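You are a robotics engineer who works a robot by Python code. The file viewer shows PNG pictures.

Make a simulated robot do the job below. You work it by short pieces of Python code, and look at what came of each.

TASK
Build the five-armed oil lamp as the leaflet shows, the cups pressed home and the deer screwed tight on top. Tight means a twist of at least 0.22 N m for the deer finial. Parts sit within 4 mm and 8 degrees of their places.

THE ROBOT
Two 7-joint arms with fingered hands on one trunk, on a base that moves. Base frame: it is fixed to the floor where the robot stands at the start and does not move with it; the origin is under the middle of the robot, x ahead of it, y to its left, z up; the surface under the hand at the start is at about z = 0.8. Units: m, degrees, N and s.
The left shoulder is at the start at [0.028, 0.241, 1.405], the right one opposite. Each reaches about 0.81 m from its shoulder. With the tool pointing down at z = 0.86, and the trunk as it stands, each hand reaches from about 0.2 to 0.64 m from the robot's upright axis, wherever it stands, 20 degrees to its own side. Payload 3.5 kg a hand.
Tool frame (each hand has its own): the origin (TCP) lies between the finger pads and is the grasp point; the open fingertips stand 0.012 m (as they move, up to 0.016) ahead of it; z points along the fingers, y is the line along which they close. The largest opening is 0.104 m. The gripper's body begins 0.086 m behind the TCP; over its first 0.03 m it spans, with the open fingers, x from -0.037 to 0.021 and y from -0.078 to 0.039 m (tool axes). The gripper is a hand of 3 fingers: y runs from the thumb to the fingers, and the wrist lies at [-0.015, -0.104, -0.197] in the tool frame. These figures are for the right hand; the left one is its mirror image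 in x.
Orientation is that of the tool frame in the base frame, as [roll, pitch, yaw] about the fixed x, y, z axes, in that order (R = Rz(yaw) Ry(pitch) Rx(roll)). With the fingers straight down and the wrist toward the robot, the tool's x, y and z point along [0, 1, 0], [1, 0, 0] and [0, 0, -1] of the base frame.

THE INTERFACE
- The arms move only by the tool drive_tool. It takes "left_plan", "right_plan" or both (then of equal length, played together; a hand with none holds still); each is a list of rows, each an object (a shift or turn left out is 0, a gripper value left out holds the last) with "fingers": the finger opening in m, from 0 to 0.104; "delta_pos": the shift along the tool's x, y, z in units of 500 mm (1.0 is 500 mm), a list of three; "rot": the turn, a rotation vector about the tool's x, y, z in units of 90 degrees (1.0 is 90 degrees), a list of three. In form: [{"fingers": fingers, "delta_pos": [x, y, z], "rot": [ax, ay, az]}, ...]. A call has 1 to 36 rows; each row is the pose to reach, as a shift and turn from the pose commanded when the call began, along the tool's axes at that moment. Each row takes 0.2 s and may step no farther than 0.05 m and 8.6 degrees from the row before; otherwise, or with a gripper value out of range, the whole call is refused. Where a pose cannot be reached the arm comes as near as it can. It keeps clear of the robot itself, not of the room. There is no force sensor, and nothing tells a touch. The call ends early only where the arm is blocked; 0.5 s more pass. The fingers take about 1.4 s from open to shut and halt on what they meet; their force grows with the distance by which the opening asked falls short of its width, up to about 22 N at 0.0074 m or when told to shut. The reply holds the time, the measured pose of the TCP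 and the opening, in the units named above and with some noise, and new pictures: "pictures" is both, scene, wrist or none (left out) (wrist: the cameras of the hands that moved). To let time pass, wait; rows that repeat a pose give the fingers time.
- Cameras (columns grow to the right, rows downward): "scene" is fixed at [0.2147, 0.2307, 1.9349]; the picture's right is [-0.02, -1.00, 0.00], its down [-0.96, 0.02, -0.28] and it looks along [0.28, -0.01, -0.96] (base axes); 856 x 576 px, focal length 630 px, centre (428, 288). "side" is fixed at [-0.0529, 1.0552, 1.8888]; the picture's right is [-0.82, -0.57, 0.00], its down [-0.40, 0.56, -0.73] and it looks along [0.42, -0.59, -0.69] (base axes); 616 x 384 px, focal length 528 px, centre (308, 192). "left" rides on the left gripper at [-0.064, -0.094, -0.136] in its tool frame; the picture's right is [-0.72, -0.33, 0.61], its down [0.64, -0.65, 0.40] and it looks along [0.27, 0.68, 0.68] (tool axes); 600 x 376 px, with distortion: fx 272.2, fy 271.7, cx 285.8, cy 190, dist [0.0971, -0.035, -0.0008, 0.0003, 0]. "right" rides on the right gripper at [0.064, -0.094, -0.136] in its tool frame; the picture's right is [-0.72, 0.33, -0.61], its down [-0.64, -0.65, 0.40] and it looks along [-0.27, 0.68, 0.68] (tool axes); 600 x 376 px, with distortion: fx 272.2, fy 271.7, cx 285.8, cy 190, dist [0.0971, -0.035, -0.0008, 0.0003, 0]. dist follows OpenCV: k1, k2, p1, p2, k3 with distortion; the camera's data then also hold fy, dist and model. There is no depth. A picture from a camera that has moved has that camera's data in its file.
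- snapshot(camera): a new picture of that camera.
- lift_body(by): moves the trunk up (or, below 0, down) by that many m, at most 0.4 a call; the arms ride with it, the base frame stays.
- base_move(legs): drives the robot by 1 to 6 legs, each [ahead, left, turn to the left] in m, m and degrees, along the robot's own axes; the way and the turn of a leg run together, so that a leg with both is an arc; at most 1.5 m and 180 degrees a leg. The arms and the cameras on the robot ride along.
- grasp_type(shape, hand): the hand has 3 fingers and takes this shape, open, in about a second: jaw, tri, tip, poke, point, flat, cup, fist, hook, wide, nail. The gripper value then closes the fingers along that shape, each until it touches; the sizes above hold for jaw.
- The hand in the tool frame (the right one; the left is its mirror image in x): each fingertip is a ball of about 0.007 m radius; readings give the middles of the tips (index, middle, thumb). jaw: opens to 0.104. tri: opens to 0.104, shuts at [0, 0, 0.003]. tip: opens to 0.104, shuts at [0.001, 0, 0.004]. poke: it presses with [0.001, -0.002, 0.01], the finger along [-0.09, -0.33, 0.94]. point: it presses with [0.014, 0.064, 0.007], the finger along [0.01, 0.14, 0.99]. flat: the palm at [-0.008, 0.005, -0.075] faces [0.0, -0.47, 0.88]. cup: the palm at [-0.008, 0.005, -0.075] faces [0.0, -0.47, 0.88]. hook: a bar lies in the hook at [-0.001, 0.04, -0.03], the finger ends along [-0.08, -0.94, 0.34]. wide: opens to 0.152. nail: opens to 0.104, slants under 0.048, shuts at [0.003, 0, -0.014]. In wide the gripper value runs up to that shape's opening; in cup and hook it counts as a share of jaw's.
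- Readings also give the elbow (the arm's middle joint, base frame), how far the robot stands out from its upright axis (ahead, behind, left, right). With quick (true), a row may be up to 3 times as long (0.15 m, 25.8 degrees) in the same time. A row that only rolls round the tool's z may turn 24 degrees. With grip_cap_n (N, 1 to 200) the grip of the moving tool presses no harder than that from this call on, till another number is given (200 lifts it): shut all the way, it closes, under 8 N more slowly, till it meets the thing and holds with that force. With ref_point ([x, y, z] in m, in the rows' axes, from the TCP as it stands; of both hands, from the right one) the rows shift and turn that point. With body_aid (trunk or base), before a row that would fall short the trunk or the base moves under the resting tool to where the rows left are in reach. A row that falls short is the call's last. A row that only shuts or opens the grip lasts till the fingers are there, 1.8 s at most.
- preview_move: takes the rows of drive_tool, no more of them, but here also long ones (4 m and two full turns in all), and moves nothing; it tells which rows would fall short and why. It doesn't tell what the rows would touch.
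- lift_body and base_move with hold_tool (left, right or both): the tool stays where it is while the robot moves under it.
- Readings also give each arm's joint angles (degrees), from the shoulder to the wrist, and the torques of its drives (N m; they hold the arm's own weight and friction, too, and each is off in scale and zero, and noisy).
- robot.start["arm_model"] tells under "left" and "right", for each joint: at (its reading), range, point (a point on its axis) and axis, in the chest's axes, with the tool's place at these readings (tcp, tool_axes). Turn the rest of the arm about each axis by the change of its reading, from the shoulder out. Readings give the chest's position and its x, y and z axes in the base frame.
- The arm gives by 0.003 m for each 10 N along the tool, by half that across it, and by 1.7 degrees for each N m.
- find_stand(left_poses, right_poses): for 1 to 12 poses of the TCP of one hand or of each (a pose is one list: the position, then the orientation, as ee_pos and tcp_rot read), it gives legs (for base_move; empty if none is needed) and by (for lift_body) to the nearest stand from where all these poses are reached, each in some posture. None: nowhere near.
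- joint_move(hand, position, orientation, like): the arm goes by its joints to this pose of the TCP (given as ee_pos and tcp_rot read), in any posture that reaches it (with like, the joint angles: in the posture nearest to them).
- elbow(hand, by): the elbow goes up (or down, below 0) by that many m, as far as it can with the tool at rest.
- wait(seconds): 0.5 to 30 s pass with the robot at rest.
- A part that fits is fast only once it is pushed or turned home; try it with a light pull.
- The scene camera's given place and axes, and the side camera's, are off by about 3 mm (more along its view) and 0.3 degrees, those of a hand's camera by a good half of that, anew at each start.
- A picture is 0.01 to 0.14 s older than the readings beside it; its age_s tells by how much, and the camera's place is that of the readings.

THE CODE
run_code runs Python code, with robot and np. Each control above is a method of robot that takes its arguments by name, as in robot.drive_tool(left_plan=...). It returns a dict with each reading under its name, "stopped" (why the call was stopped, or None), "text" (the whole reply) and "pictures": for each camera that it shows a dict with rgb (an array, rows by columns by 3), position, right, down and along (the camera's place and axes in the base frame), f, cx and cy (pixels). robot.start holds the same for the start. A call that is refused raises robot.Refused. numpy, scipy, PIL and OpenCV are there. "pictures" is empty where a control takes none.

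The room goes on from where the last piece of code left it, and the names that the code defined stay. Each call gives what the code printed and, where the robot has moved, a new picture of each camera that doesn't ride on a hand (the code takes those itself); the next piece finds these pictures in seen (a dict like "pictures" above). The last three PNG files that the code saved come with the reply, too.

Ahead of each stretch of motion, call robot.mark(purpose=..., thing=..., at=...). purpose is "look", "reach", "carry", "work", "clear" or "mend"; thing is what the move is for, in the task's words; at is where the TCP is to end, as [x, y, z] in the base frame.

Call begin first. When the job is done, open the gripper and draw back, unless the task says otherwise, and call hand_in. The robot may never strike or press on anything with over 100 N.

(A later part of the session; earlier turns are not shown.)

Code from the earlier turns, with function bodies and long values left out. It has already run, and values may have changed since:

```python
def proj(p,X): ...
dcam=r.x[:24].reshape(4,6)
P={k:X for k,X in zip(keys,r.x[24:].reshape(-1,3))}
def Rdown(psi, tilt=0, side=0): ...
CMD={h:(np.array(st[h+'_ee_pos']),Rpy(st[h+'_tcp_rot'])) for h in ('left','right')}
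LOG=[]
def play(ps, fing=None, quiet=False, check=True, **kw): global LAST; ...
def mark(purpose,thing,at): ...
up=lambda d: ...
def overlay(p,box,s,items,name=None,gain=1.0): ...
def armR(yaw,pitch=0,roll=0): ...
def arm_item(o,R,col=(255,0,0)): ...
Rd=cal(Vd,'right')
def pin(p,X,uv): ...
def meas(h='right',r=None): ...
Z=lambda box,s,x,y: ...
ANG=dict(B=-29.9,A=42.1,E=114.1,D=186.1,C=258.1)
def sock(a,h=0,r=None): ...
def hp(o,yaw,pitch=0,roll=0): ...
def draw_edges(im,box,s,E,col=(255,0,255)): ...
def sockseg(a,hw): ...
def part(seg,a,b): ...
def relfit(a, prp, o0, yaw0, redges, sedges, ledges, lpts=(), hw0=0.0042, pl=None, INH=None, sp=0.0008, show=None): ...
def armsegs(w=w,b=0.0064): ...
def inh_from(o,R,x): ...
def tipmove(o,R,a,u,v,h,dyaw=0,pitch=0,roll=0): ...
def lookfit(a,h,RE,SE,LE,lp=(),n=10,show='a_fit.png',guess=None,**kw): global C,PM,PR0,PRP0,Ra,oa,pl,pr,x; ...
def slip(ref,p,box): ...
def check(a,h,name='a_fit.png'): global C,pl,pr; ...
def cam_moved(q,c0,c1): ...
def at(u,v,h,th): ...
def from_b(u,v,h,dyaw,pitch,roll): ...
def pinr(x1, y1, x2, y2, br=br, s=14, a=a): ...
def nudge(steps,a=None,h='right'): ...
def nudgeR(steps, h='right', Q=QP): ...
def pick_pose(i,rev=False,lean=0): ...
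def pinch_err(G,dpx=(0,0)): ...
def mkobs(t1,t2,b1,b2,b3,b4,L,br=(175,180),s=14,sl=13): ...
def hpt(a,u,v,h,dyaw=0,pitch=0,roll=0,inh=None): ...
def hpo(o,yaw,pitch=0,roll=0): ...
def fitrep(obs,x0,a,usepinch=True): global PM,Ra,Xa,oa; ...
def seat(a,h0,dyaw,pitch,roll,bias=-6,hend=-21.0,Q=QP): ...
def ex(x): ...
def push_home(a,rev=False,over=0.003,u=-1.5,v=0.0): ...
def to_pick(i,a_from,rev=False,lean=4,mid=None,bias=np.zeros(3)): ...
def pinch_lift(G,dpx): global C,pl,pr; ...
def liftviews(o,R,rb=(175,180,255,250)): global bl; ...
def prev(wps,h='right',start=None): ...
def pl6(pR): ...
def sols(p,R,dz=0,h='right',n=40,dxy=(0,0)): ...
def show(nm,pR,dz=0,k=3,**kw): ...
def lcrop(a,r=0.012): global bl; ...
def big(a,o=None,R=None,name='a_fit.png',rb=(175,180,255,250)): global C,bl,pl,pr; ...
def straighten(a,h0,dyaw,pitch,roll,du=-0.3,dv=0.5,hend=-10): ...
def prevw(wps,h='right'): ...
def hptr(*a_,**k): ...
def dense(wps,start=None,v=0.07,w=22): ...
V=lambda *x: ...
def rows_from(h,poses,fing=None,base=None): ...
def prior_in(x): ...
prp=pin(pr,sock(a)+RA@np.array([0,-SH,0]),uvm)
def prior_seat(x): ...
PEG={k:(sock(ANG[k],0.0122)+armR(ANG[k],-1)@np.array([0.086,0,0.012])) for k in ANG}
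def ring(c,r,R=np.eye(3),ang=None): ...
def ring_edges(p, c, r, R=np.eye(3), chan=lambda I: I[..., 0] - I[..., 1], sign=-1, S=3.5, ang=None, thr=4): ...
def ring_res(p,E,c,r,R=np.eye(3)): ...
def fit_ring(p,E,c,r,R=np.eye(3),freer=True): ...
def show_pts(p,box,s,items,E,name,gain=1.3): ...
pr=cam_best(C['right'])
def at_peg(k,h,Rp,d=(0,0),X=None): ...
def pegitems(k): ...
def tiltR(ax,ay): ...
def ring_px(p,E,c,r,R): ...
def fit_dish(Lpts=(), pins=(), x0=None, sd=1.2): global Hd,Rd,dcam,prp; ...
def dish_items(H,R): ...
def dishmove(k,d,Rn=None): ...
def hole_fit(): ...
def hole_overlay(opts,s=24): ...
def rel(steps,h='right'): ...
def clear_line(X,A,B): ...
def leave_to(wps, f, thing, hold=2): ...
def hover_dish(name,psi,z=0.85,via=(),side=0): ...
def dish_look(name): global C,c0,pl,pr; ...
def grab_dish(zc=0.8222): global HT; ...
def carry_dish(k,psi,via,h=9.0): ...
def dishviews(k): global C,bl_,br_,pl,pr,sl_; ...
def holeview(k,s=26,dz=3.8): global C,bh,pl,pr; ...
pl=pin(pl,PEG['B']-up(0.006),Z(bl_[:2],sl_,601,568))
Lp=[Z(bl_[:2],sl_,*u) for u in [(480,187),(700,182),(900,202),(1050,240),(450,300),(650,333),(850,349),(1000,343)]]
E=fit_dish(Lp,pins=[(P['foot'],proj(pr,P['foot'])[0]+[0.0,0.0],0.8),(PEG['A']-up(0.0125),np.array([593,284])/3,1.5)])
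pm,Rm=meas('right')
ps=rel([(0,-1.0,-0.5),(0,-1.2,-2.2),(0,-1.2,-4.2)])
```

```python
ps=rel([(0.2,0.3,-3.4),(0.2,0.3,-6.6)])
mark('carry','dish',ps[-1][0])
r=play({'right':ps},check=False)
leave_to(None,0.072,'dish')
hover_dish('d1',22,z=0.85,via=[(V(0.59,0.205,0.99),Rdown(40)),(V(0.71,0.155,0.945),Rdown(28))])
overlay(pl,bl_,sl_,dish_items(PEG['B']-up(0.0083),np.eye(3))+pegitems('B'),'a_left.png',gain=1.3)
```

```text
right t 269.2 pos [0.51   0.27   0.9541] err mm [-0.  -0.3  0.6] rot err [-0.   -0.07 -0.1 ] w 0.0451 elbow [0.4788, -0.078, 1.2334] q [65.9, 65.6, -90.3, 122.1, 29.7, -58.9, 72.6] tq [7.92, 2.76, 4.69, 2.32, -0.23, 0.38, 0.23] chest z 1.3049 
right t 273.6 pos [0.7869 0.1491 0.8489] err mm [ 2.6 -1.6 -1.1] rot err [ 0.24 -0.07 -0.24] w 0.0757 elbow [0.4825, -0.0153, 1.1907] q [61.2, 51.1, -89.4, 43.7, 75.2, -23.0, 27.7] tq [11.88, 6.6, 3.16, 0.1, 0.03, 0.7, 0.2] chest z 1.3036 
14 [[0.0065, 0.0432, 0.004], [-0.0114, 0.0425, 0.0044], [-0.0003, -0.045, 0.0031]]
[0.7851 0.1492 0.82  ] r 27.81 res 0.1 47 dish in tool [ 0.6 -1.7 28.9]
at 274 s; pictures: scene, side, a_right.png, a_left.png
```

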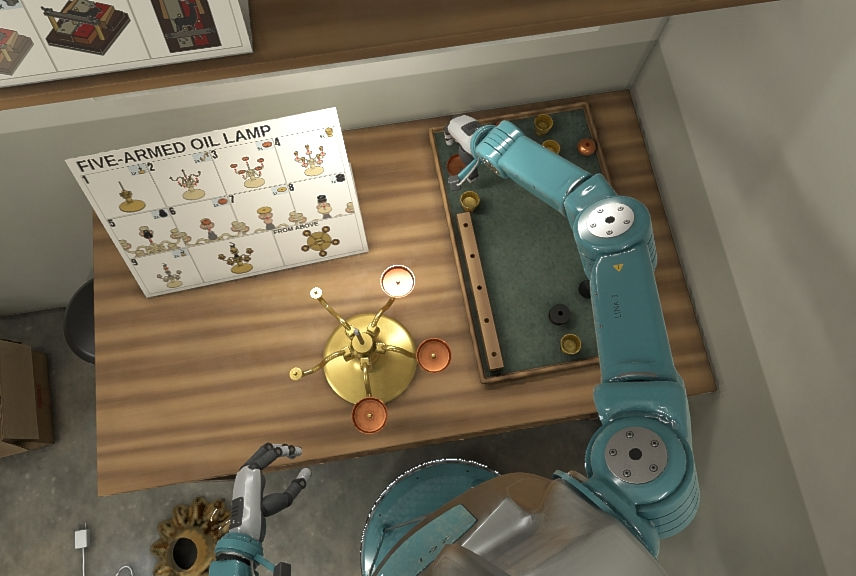

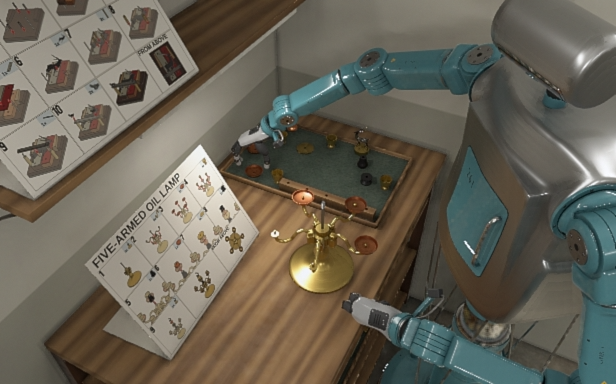

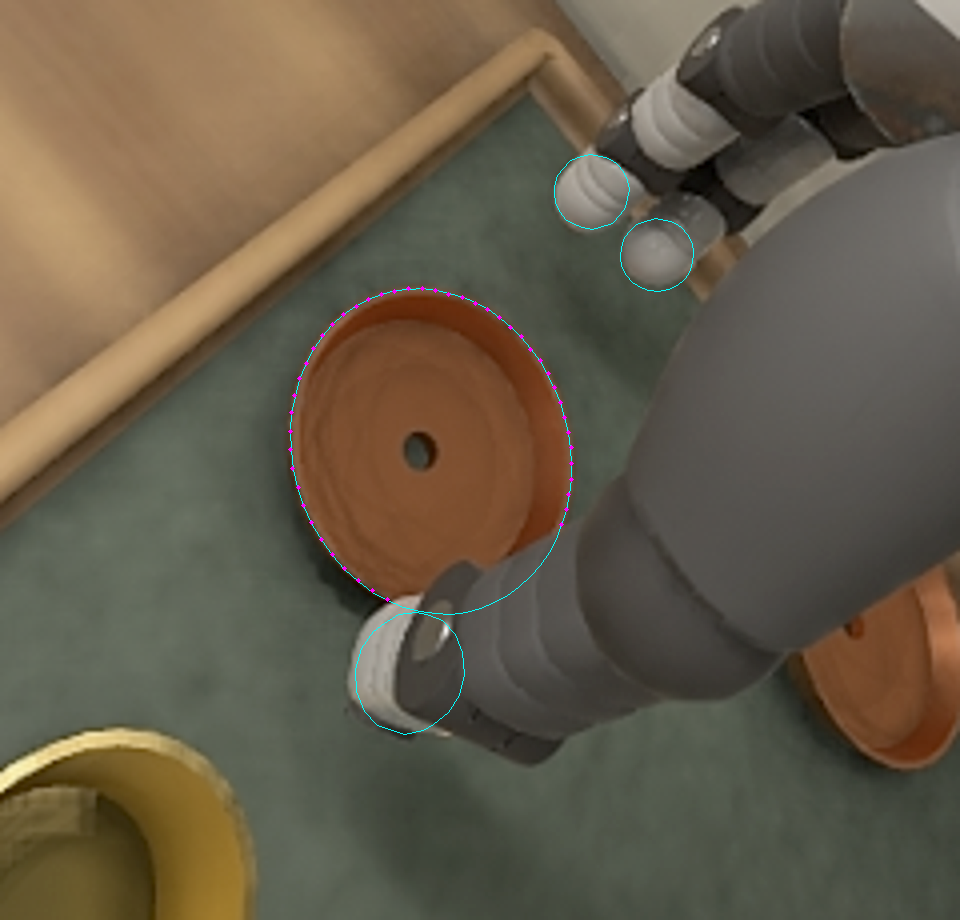

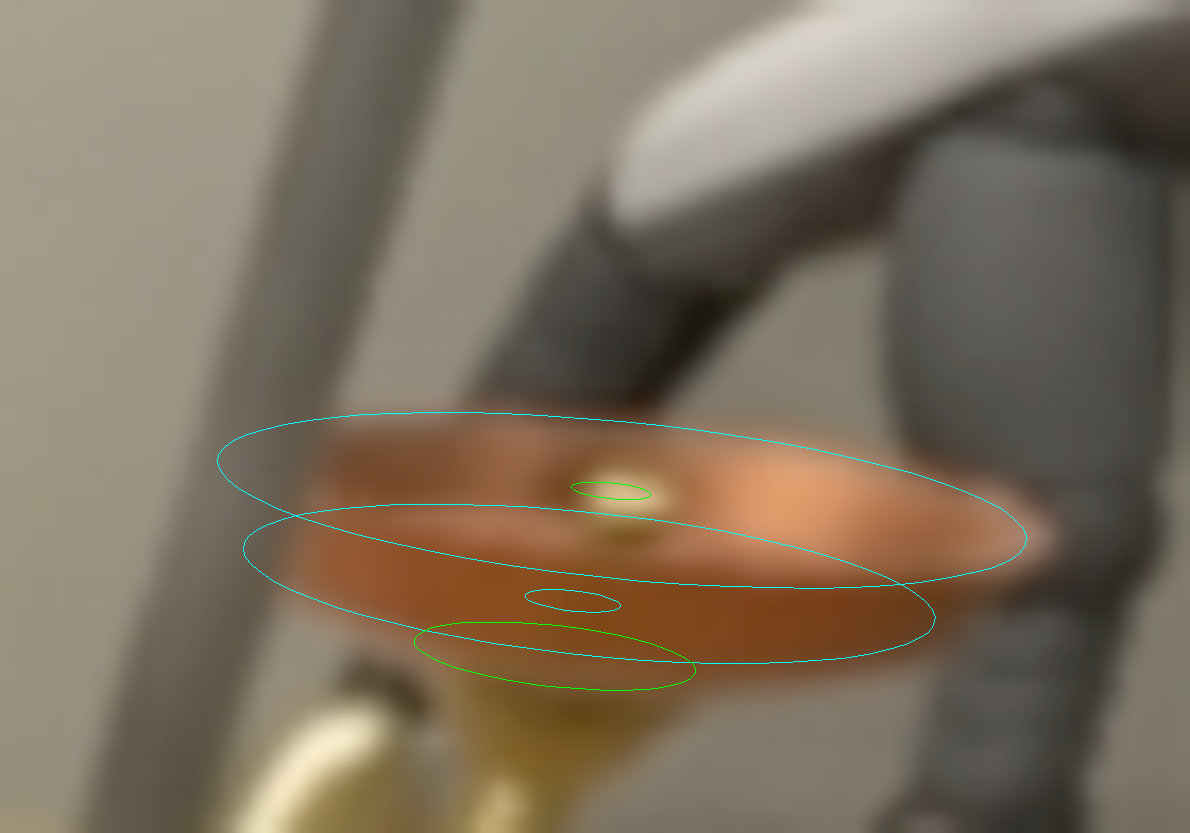

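```python
grab_dish()
HT=(np.array([-0.0019,0.0014,0.0105]),np.diag([1,-1,-1.]))
carry_dish('A',60,[(V(0.71,0.16,0.93),Rdown(28)),(V(0.565,0.30,1.003),Rdown(48))],h=8)
```

```text
right t 274.6 pos [0.7845 0.1506 0.8234] err mm [ 2.6 -1.6  0.4] rot err [ 0.24 -0.07 -0.24] w 0.0647 elbow [0.476, 0.0064, 1.1717] q [57.8, 46.0, -86.5, 34.9, 82.1, -20.6, 18.4] tq [11.45, 6.06, 2.97, -0.48, 0.09, 0.71, 0.16] chest z 1.3036 
right t 275.8 pos [0.7846 0.1501 0.8234] err mm [ 2.7 -2.   0.5] rot err [ 0.15 -0.11 -0.24] w 0.0491 elbow [0.476, 0.0064, 1.1717] q [57.8, 46.1, -86.6, 34.9, 81.9, -20.6, 18.5] tq [11.77, 6.64, 2.9, -0.31, 0.11, 0.68, 0.18] chest z 1.3036 
tips [[0.0064, 0.0316, 0.0036], [-0.0113, 0.0306, 0.004], [0.0007, -0.0329, 0.0027]]
right t 279.8 pos [0.4972 0.4038 0.9745] err mm [ 0.3 -0.5  1. ] rot err [-0.04 -0.02 -0.48] w 0.0473 elbow [0.4929, 0.0359, 1.224] q [73.7, 44.2, -89.6, 103.3, 42.7, -55.9, 55.6] tq [12.79, 0.89, 5.68, 1.71, -0.17, 0.48, 0.17] chest z 1.3063 
18 [[0.0057, 0.0302, 0.0045], [-0.0113, 0.0299, 0.0046], [0.0007, -0.0329, 0.0027]]
[301  60 371 109] 17
at 280 s; pictures: scene, side, a_right.png, a_left.png
```

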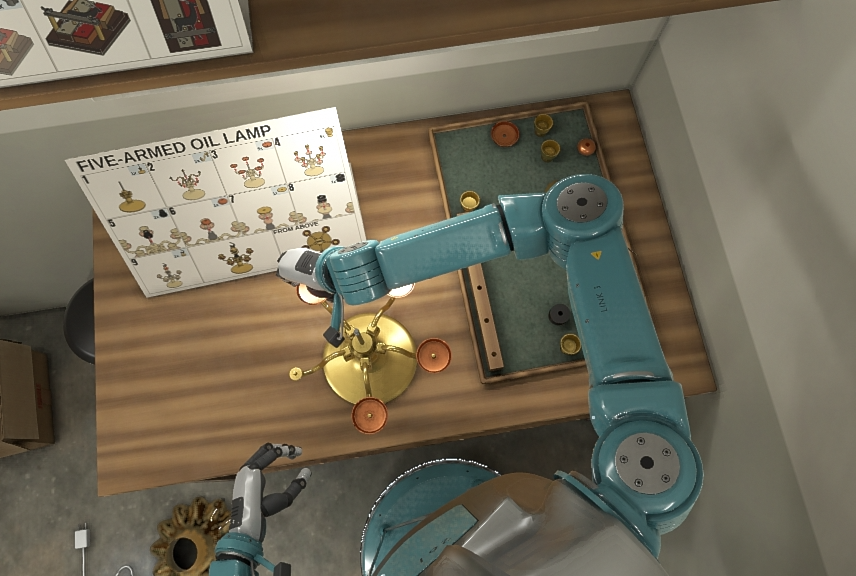

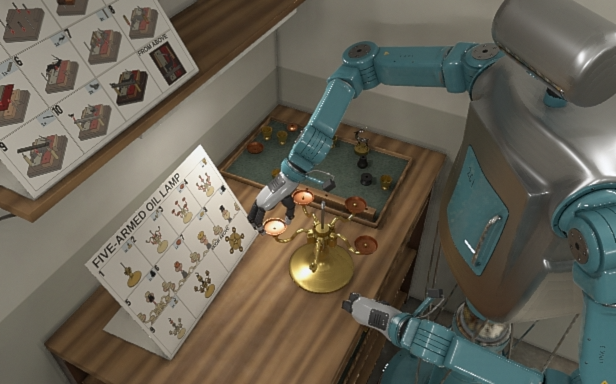

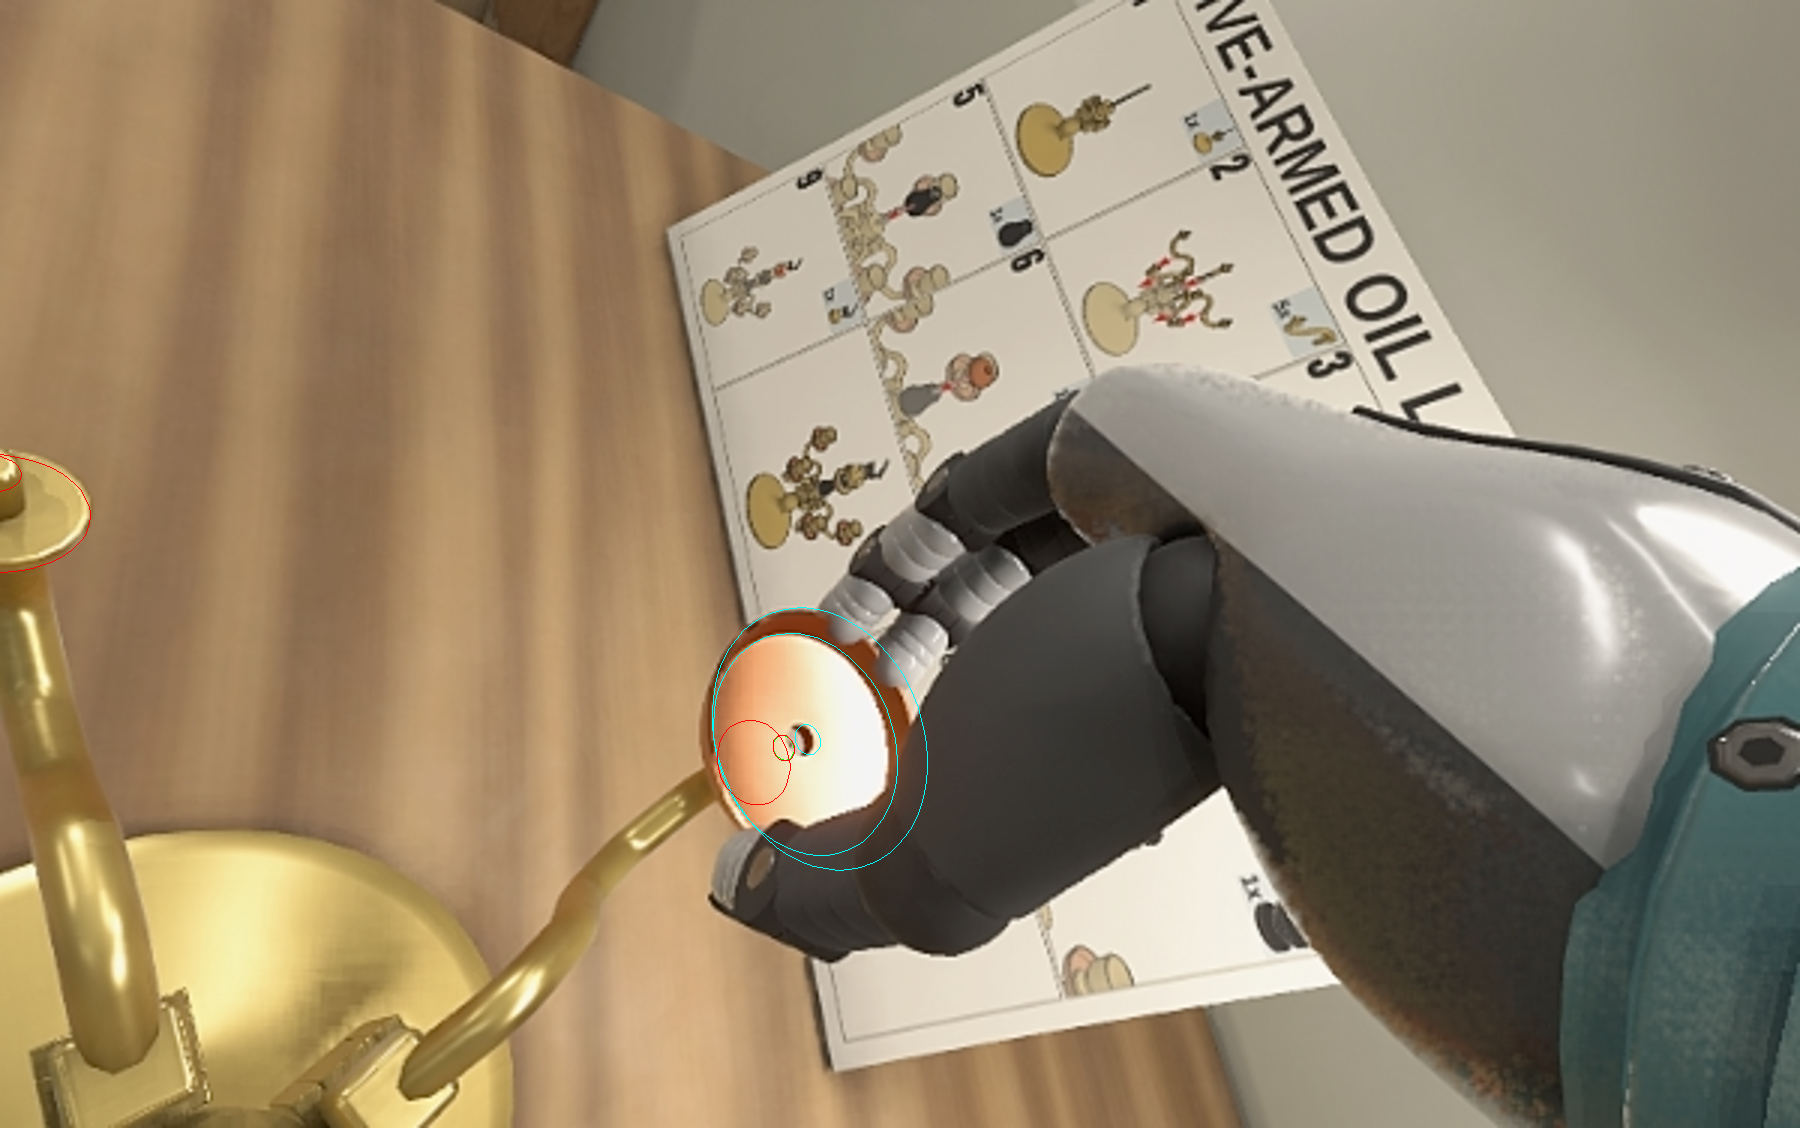

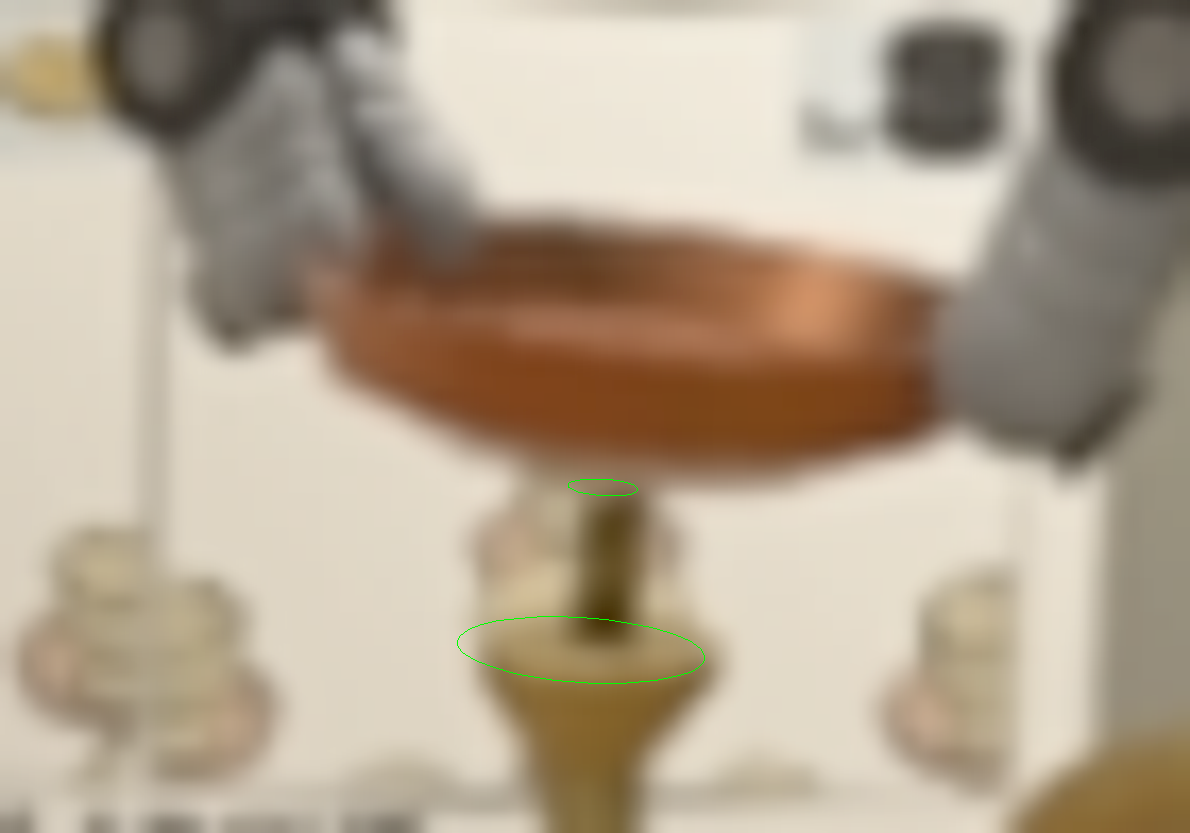

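```python
PEG['A']=PEG['A']+np.array([0.3,-1.2,0.3])/1000; PEG['B']=PEG['B']+np.array([-0.8,-1.3,0.3])/1000; PEG['C']=PEG['C']+np.array([-0.8,0,0.3])/1000
pl=pin(pl,PEG['A']-up(0.006),Z(bl_[:2],sl_,610,565))
Lp=[Z(bl_[:2],sl_,*u) for u in [(320,280),(500,218),(700,228),(850,258),(930,285),(450,325),(650,355),(800,365),(920,355)]]
E=fit_dish(Lp,pins=[(PEG['E']-up(0.0125),proj(pr,PEG['E']-up(0.0125))[0]+[-0.3,-1.2],1.2)])
print('hole - peg',((Hd-PEG['A'])*1000).round(1),'tilt',np.degrees(Rd[:2,2]).round(1))
show_pts(prp,(80,190,320,376),5,dish_items(Hd,Rd)+pegitems('A')+[arm_item(sock(ANG[j],0.0122),armR(ANG[j]-0.7,-1.2)) for j in 'A'],E,'a_fit.png')
pm,Rm=meas('right'); HT=(Rm.T@(Hd-dcam-pm),Rm.T@Rd)
if np.abs(Hd-PEG['A'])[:2].max()<0.005 and 0.004<(Hd-PEG['A'])[2]<0.012:
    ps=[dishmove('A',(0,0,5.5)),dishmove('A',(0,0,3.8))]
    mark('carry','dish',ps[-1][0])
    r=play({'right':ps},check=False); holeview('A')
```

```text
cam offset [ 0.4 -0.9  1.3] hole in tool [-1.8  2.3 14. ] normal in tool [-2.2 -2.1] rms 0.75
hole - peg [0.9 0.6 6.5] tilt [ 0.9 -2.9]
right t 280.7 pos [0.4963 0.4033 0.972 ] err mm [ 0.3 -0.3  1.3] rot err [ 0.01  0.03 -0.44] w 0.0473 elbow [0.4935, 0.0356, 1.2201] q [73.4, 44.3, -89.6, 103.6, 42.2, -55.8, 55.9] tq [11.99, 1.83, 5.58, 2.1, -0.18, 0.47, 0.17] chest z 1.3063 
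hole moved in hand, px [ 0.2 -0. ]
px per mm x,y,z [[1.23, 0.15], [-0.07, -1.47], [0.84, -0.4]]
at 281 s; pictures: scene, side, a_fit.png, a_right.png, a_left.png
```

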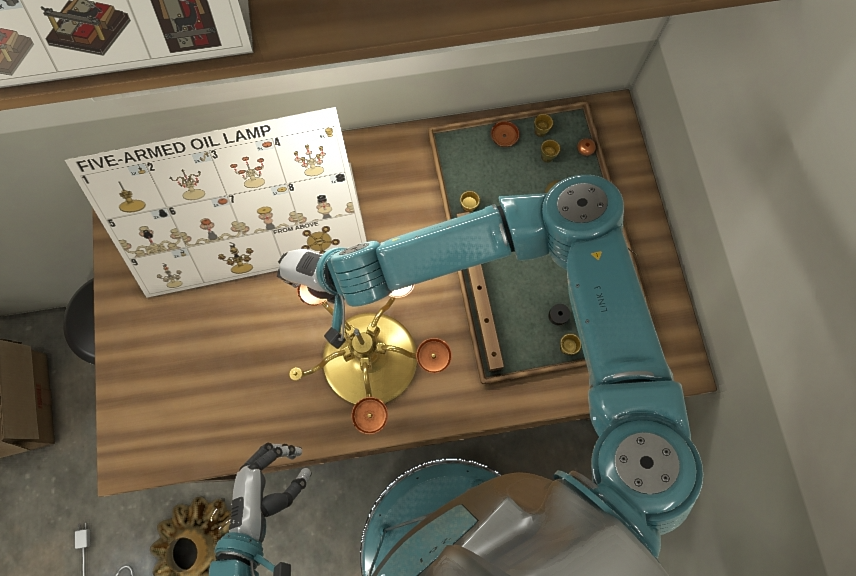

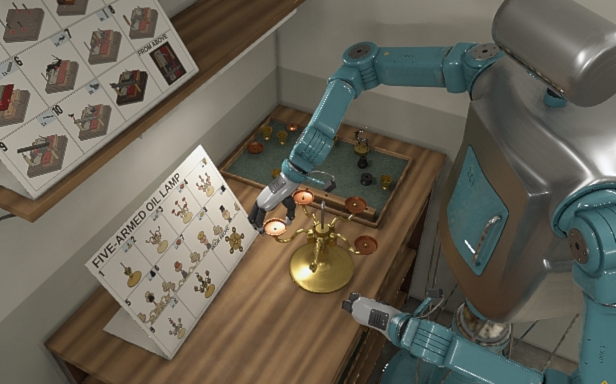

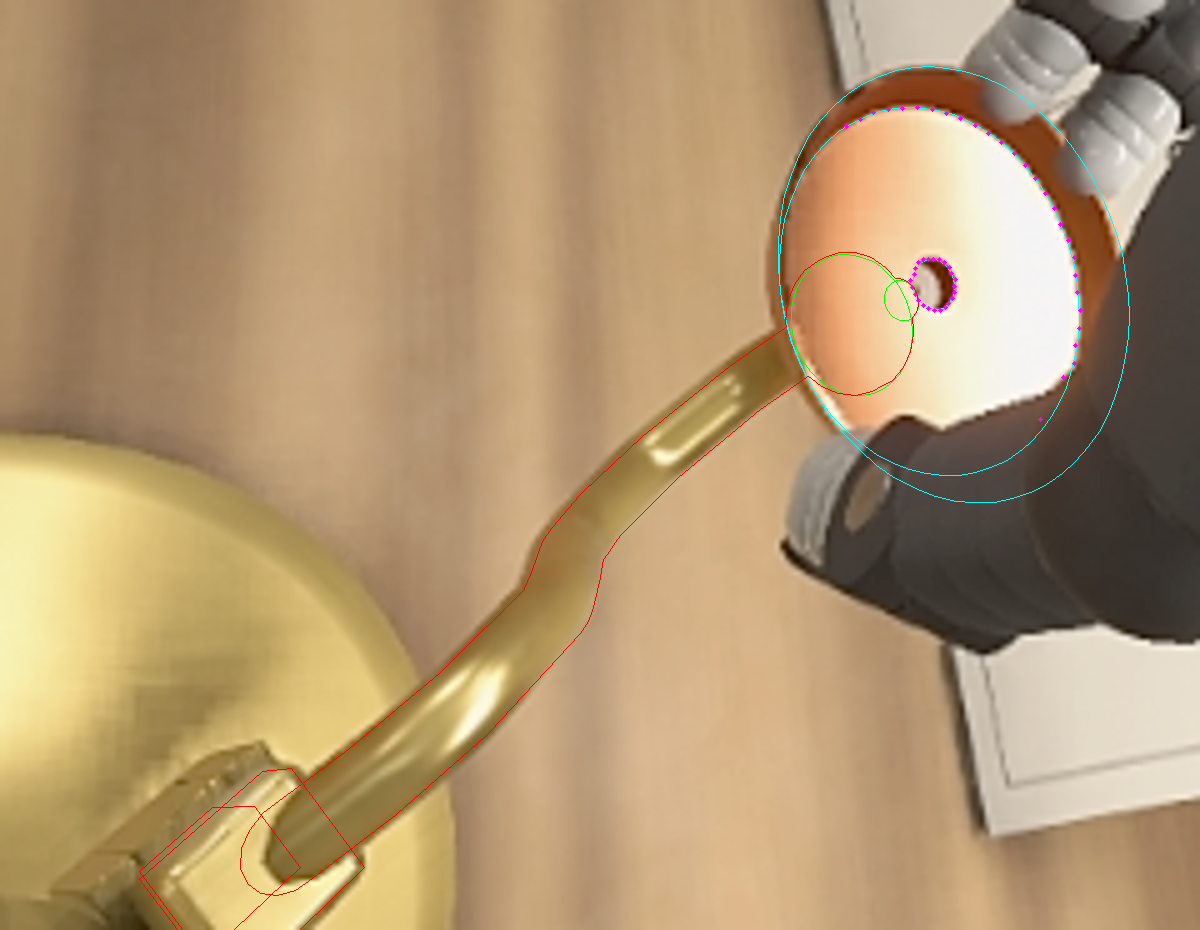

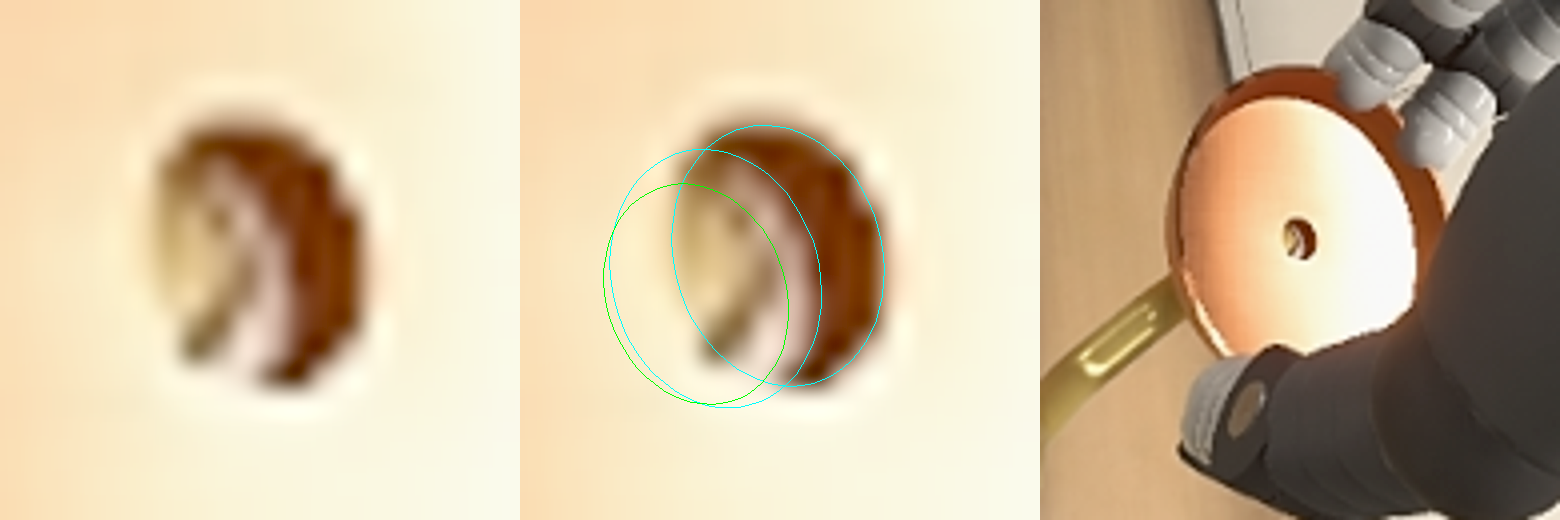

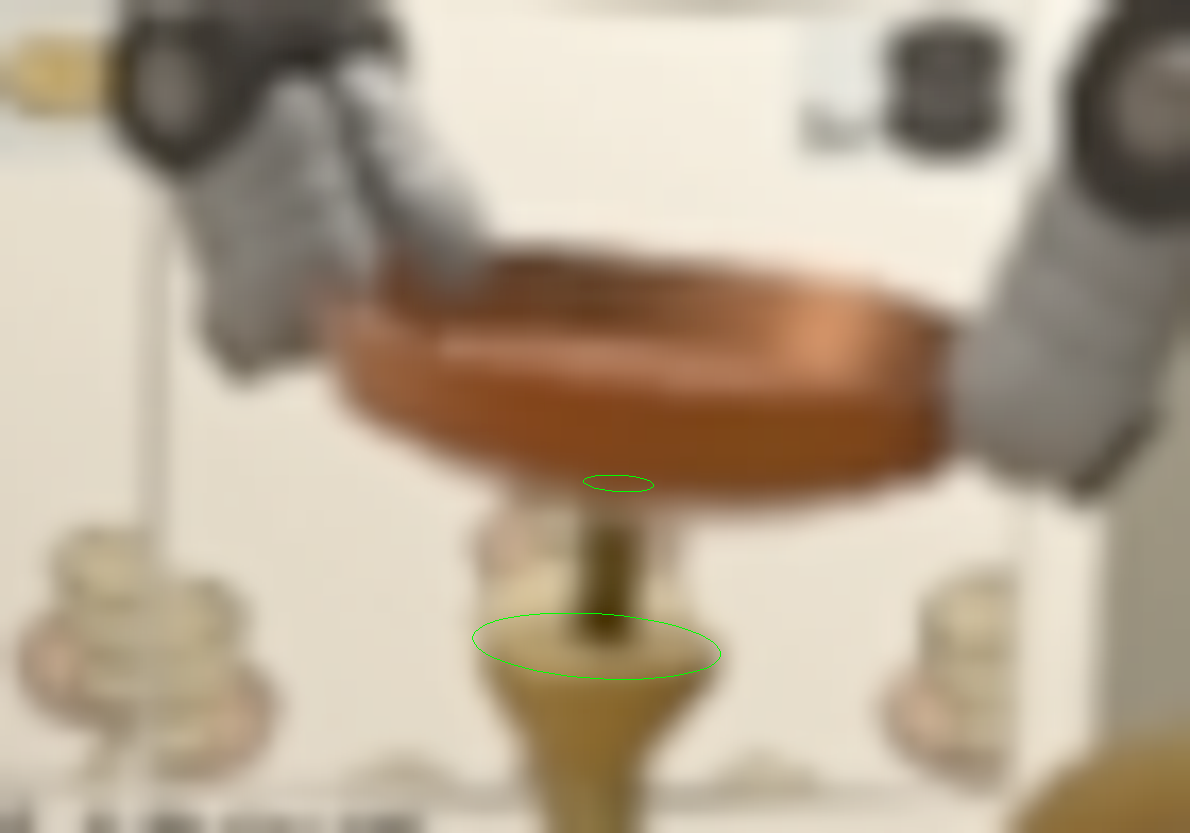

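```python
mark('carry','dish',CMD['right'][0]+np.array([-0.0006,0.001,-0.011]))
play({'right':rel([(-0.6,1.0,-0.5),(-0.6,1.0,-2.4),(-0.6,1.0,-4.6)])},check=False); holeview('A',dz=0)
```

```text
right t 281.8 pos [0.4968 0.4033 0.9683] err mm [ 1.4 -1.4  2.2] rot err [-0.01  0.   -0.43] w 0.0465 elbow [0.4975, 0.0357, 1.225] q [74.2, 44.2, -91.3, 103.3, 41.9, -54.8, 56.9] tq [12.56, 1.72, 5.62, 1.65, -0.12, 0.42, 0.16] chest z 1.3059 
hole moved in hand, px [ 3.2 -1. ]
px per mm x,y,z [[1.21, 0.15], [-0.08, -1.45], [0.85, -0.4]]
at 282 s; pictures: scene, side, a_right.png, a_left.png
```

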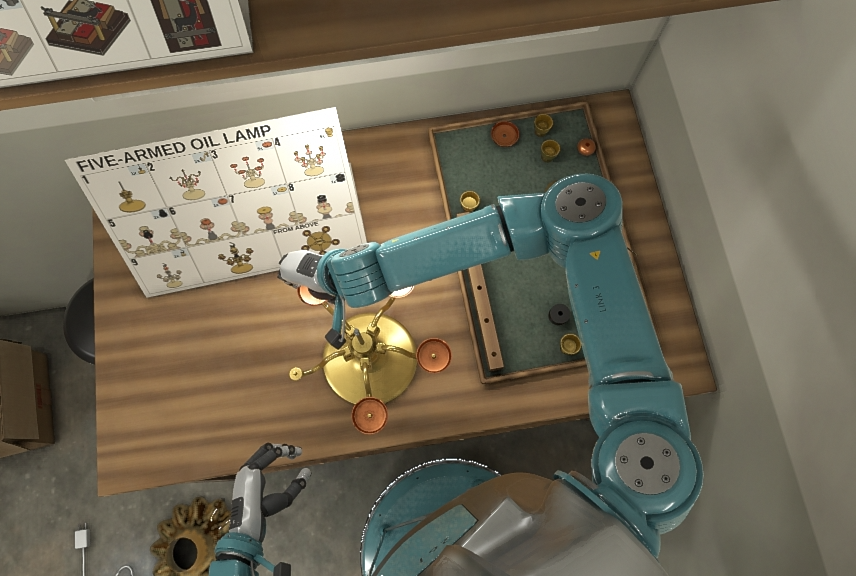

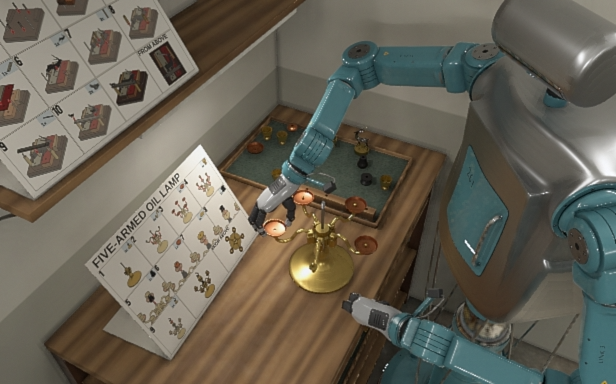

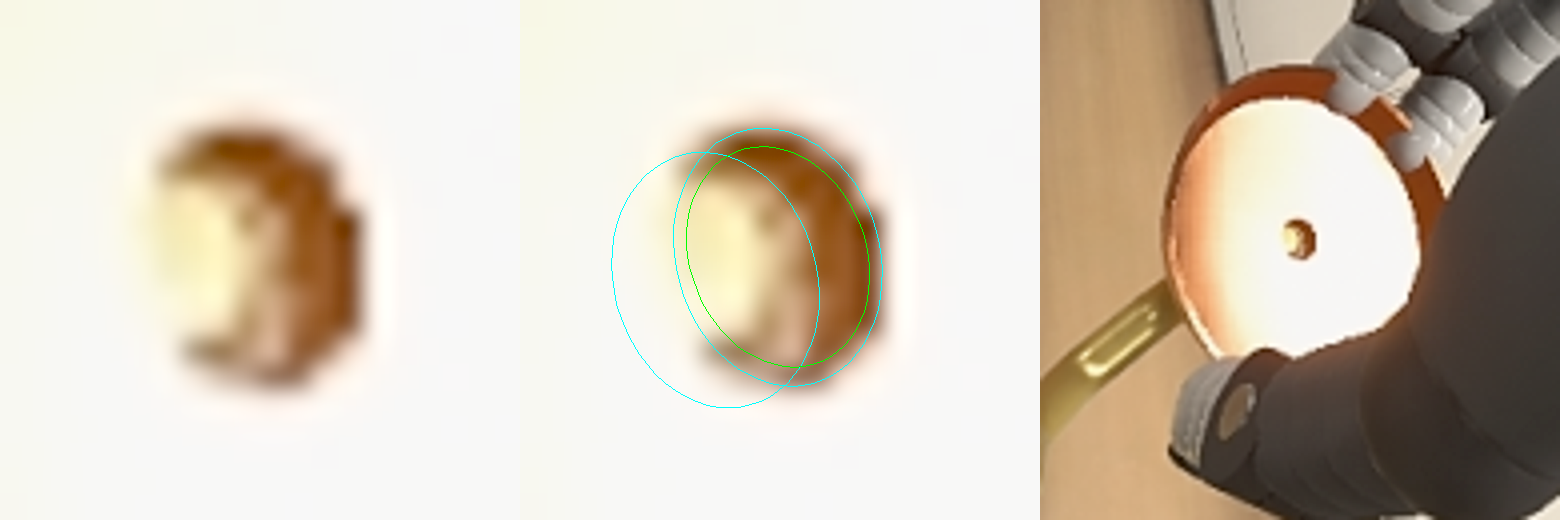

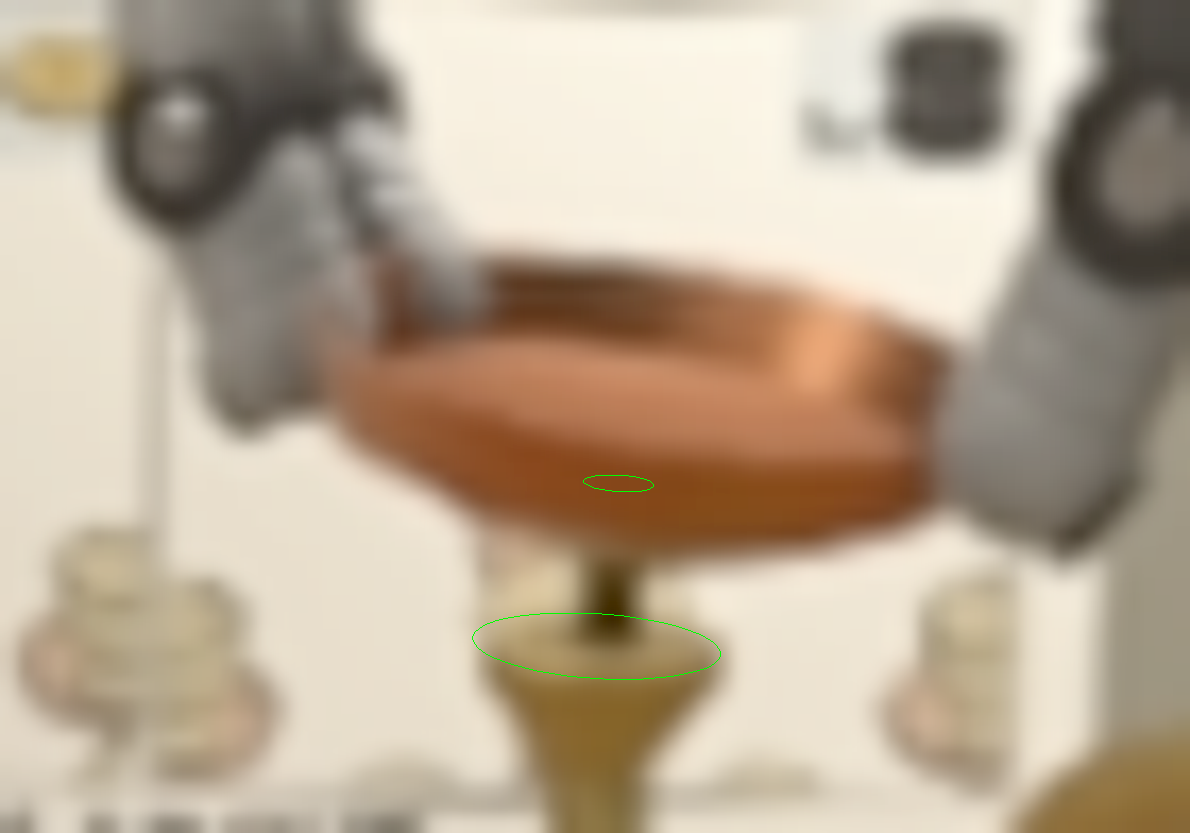

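```python
print(HT, bl_, sl_)
Lp=[Z(bl_,sl_,*u) for u in [(520,258),(650,264),(780,284),(880,318),(420,428),(520,450),(650,462),(800,464),(900,455)]]
E=fit_dish(Lp); print('hole - peg',((Hd-PEG['A'])*1000).round(1),'tilt',np.degrees(Rd[:2,2]).round(1))
overlay(pl,bl_,sl_,pegitems('A')+dish_items(Hd,Rd),'a_left.png',gain=1.3)
c=proj(prp,Hd)[0].astype(int); show_pts(prp,(c[0]-70,c[1]-65,c[0]+70,c[1]+65),7,dish_items(Hd,Rd)+pegitems('A'),E,'a_right.png',gain=1.0)
for l in LOG[-5:]: print(l[1],l[5],l[6])
```

```text
(array([-0.0018,  0.0023,  0.014 ]), array([[ 0.9992,  0.0007, -0.0393],
       [-0.0007, -0.9993, -0.0367],
       [-0.0393,  0.0367, -0.9986]])) (np.int64(301), np.int64(60), np.int64(371), np.int64(109)) 17
cam offset [0.1 0.1 1.4] hole in tool [-3.1  3.9 13.3] normal in tool [ 1.2 -5.4] rms 1.02
hole - peg [2.  1.8 1.2] tilt [-3.8 -4. ]
[0.7856, 0.1506, 0.8229] [11.45, 6.06, 2.97, -0.48, 0.09, 0.71, 0.16] 274.6
[0.7857, 0.1502, 0.823] [11.77, 6.64, 2.9, -0.31, 0.11, 0.68, 0.18] 275.8
[0.4981, 0.4043, 0.974] [12.79, 0.89, 5.68, 1.71, -0.17, 0.48, 0.17] 279.8
[0.4966, 0.4033, 0.9711] [11.99, 1.83, 5.58, 2.1, -0.18, 0.47, 0.17] 280.7
[0.4977, 0.4032, 0.9674] [12.56, 1.72, 5.62, 1.65, -0.12, 0.42, 0.16] 281.8
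at 282 s; pictures: a_left.png, a_right.png
```

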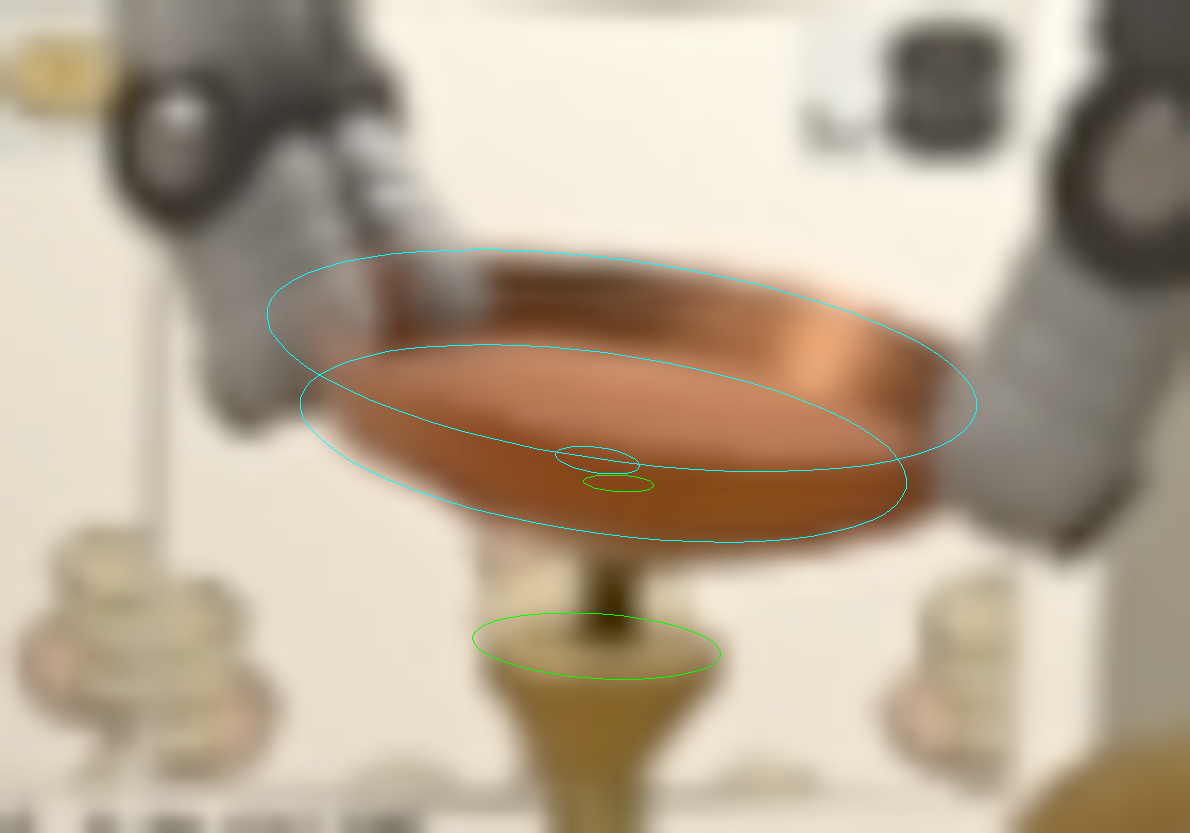

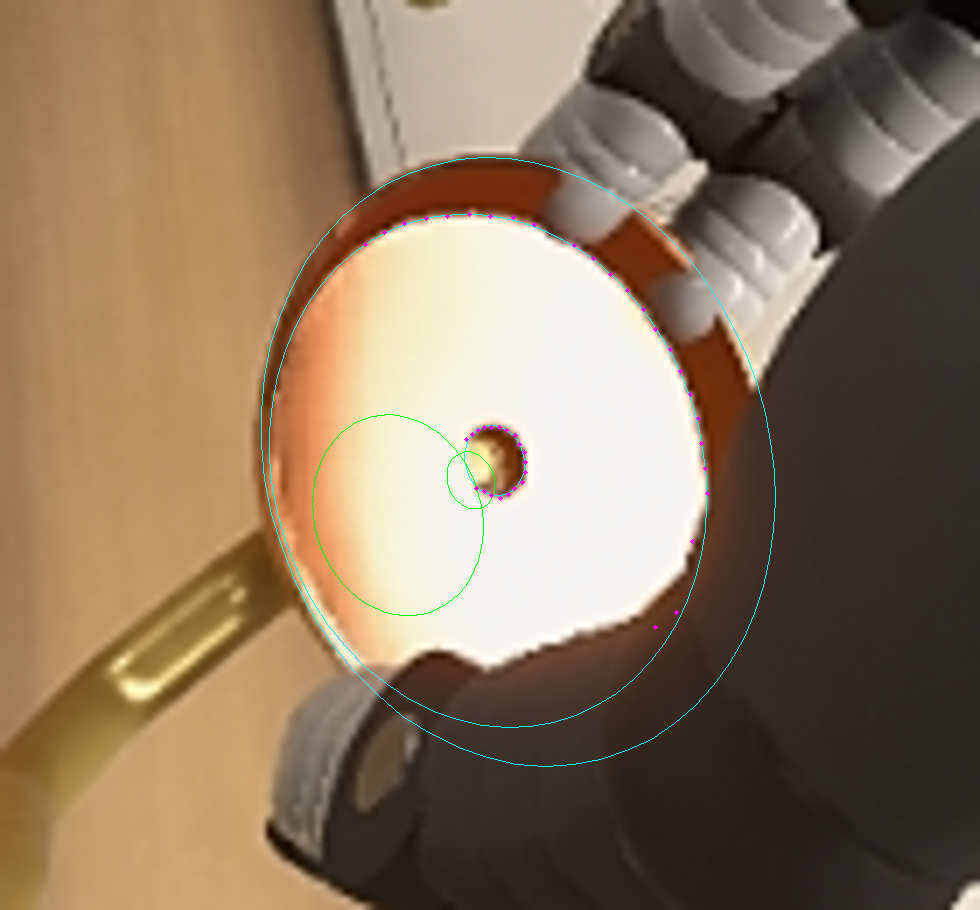

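```python
HT=(meas('right')[1].T@(Hd-dcam-meas('right')[0]),meas('right')[1].T@Rd)
play({'right':rel([(-0.9,0.3,-1.5),(-0.9,0.3,-4.0)])},check=False); holeview('A',dz=-2)
```

```text
right t 282.7 pos [0.4955 0.404  0.9637] err mm [ 1.  -1.   1.6] rot err [-0.    0.02 -0.46] w 0.047 elbow [0.4924, 0.0394, 1.2255] q [73.7, 43.8, -91.4, 102.8, 41.4, -54.6, 57.1] tq [11.86, 0.69, 5.44, 1.75, -0.17, 0.51, 0.17] chest z 1.3059 
hole moved in hand, px [ 0.1 -0.4]
px per mm x,y,z [[1.21, 0.16], [-0.08, -1.45], [0.85, -0.4]]
at 283 s; pictures: scene, side, a_right.png, a_left.png
```

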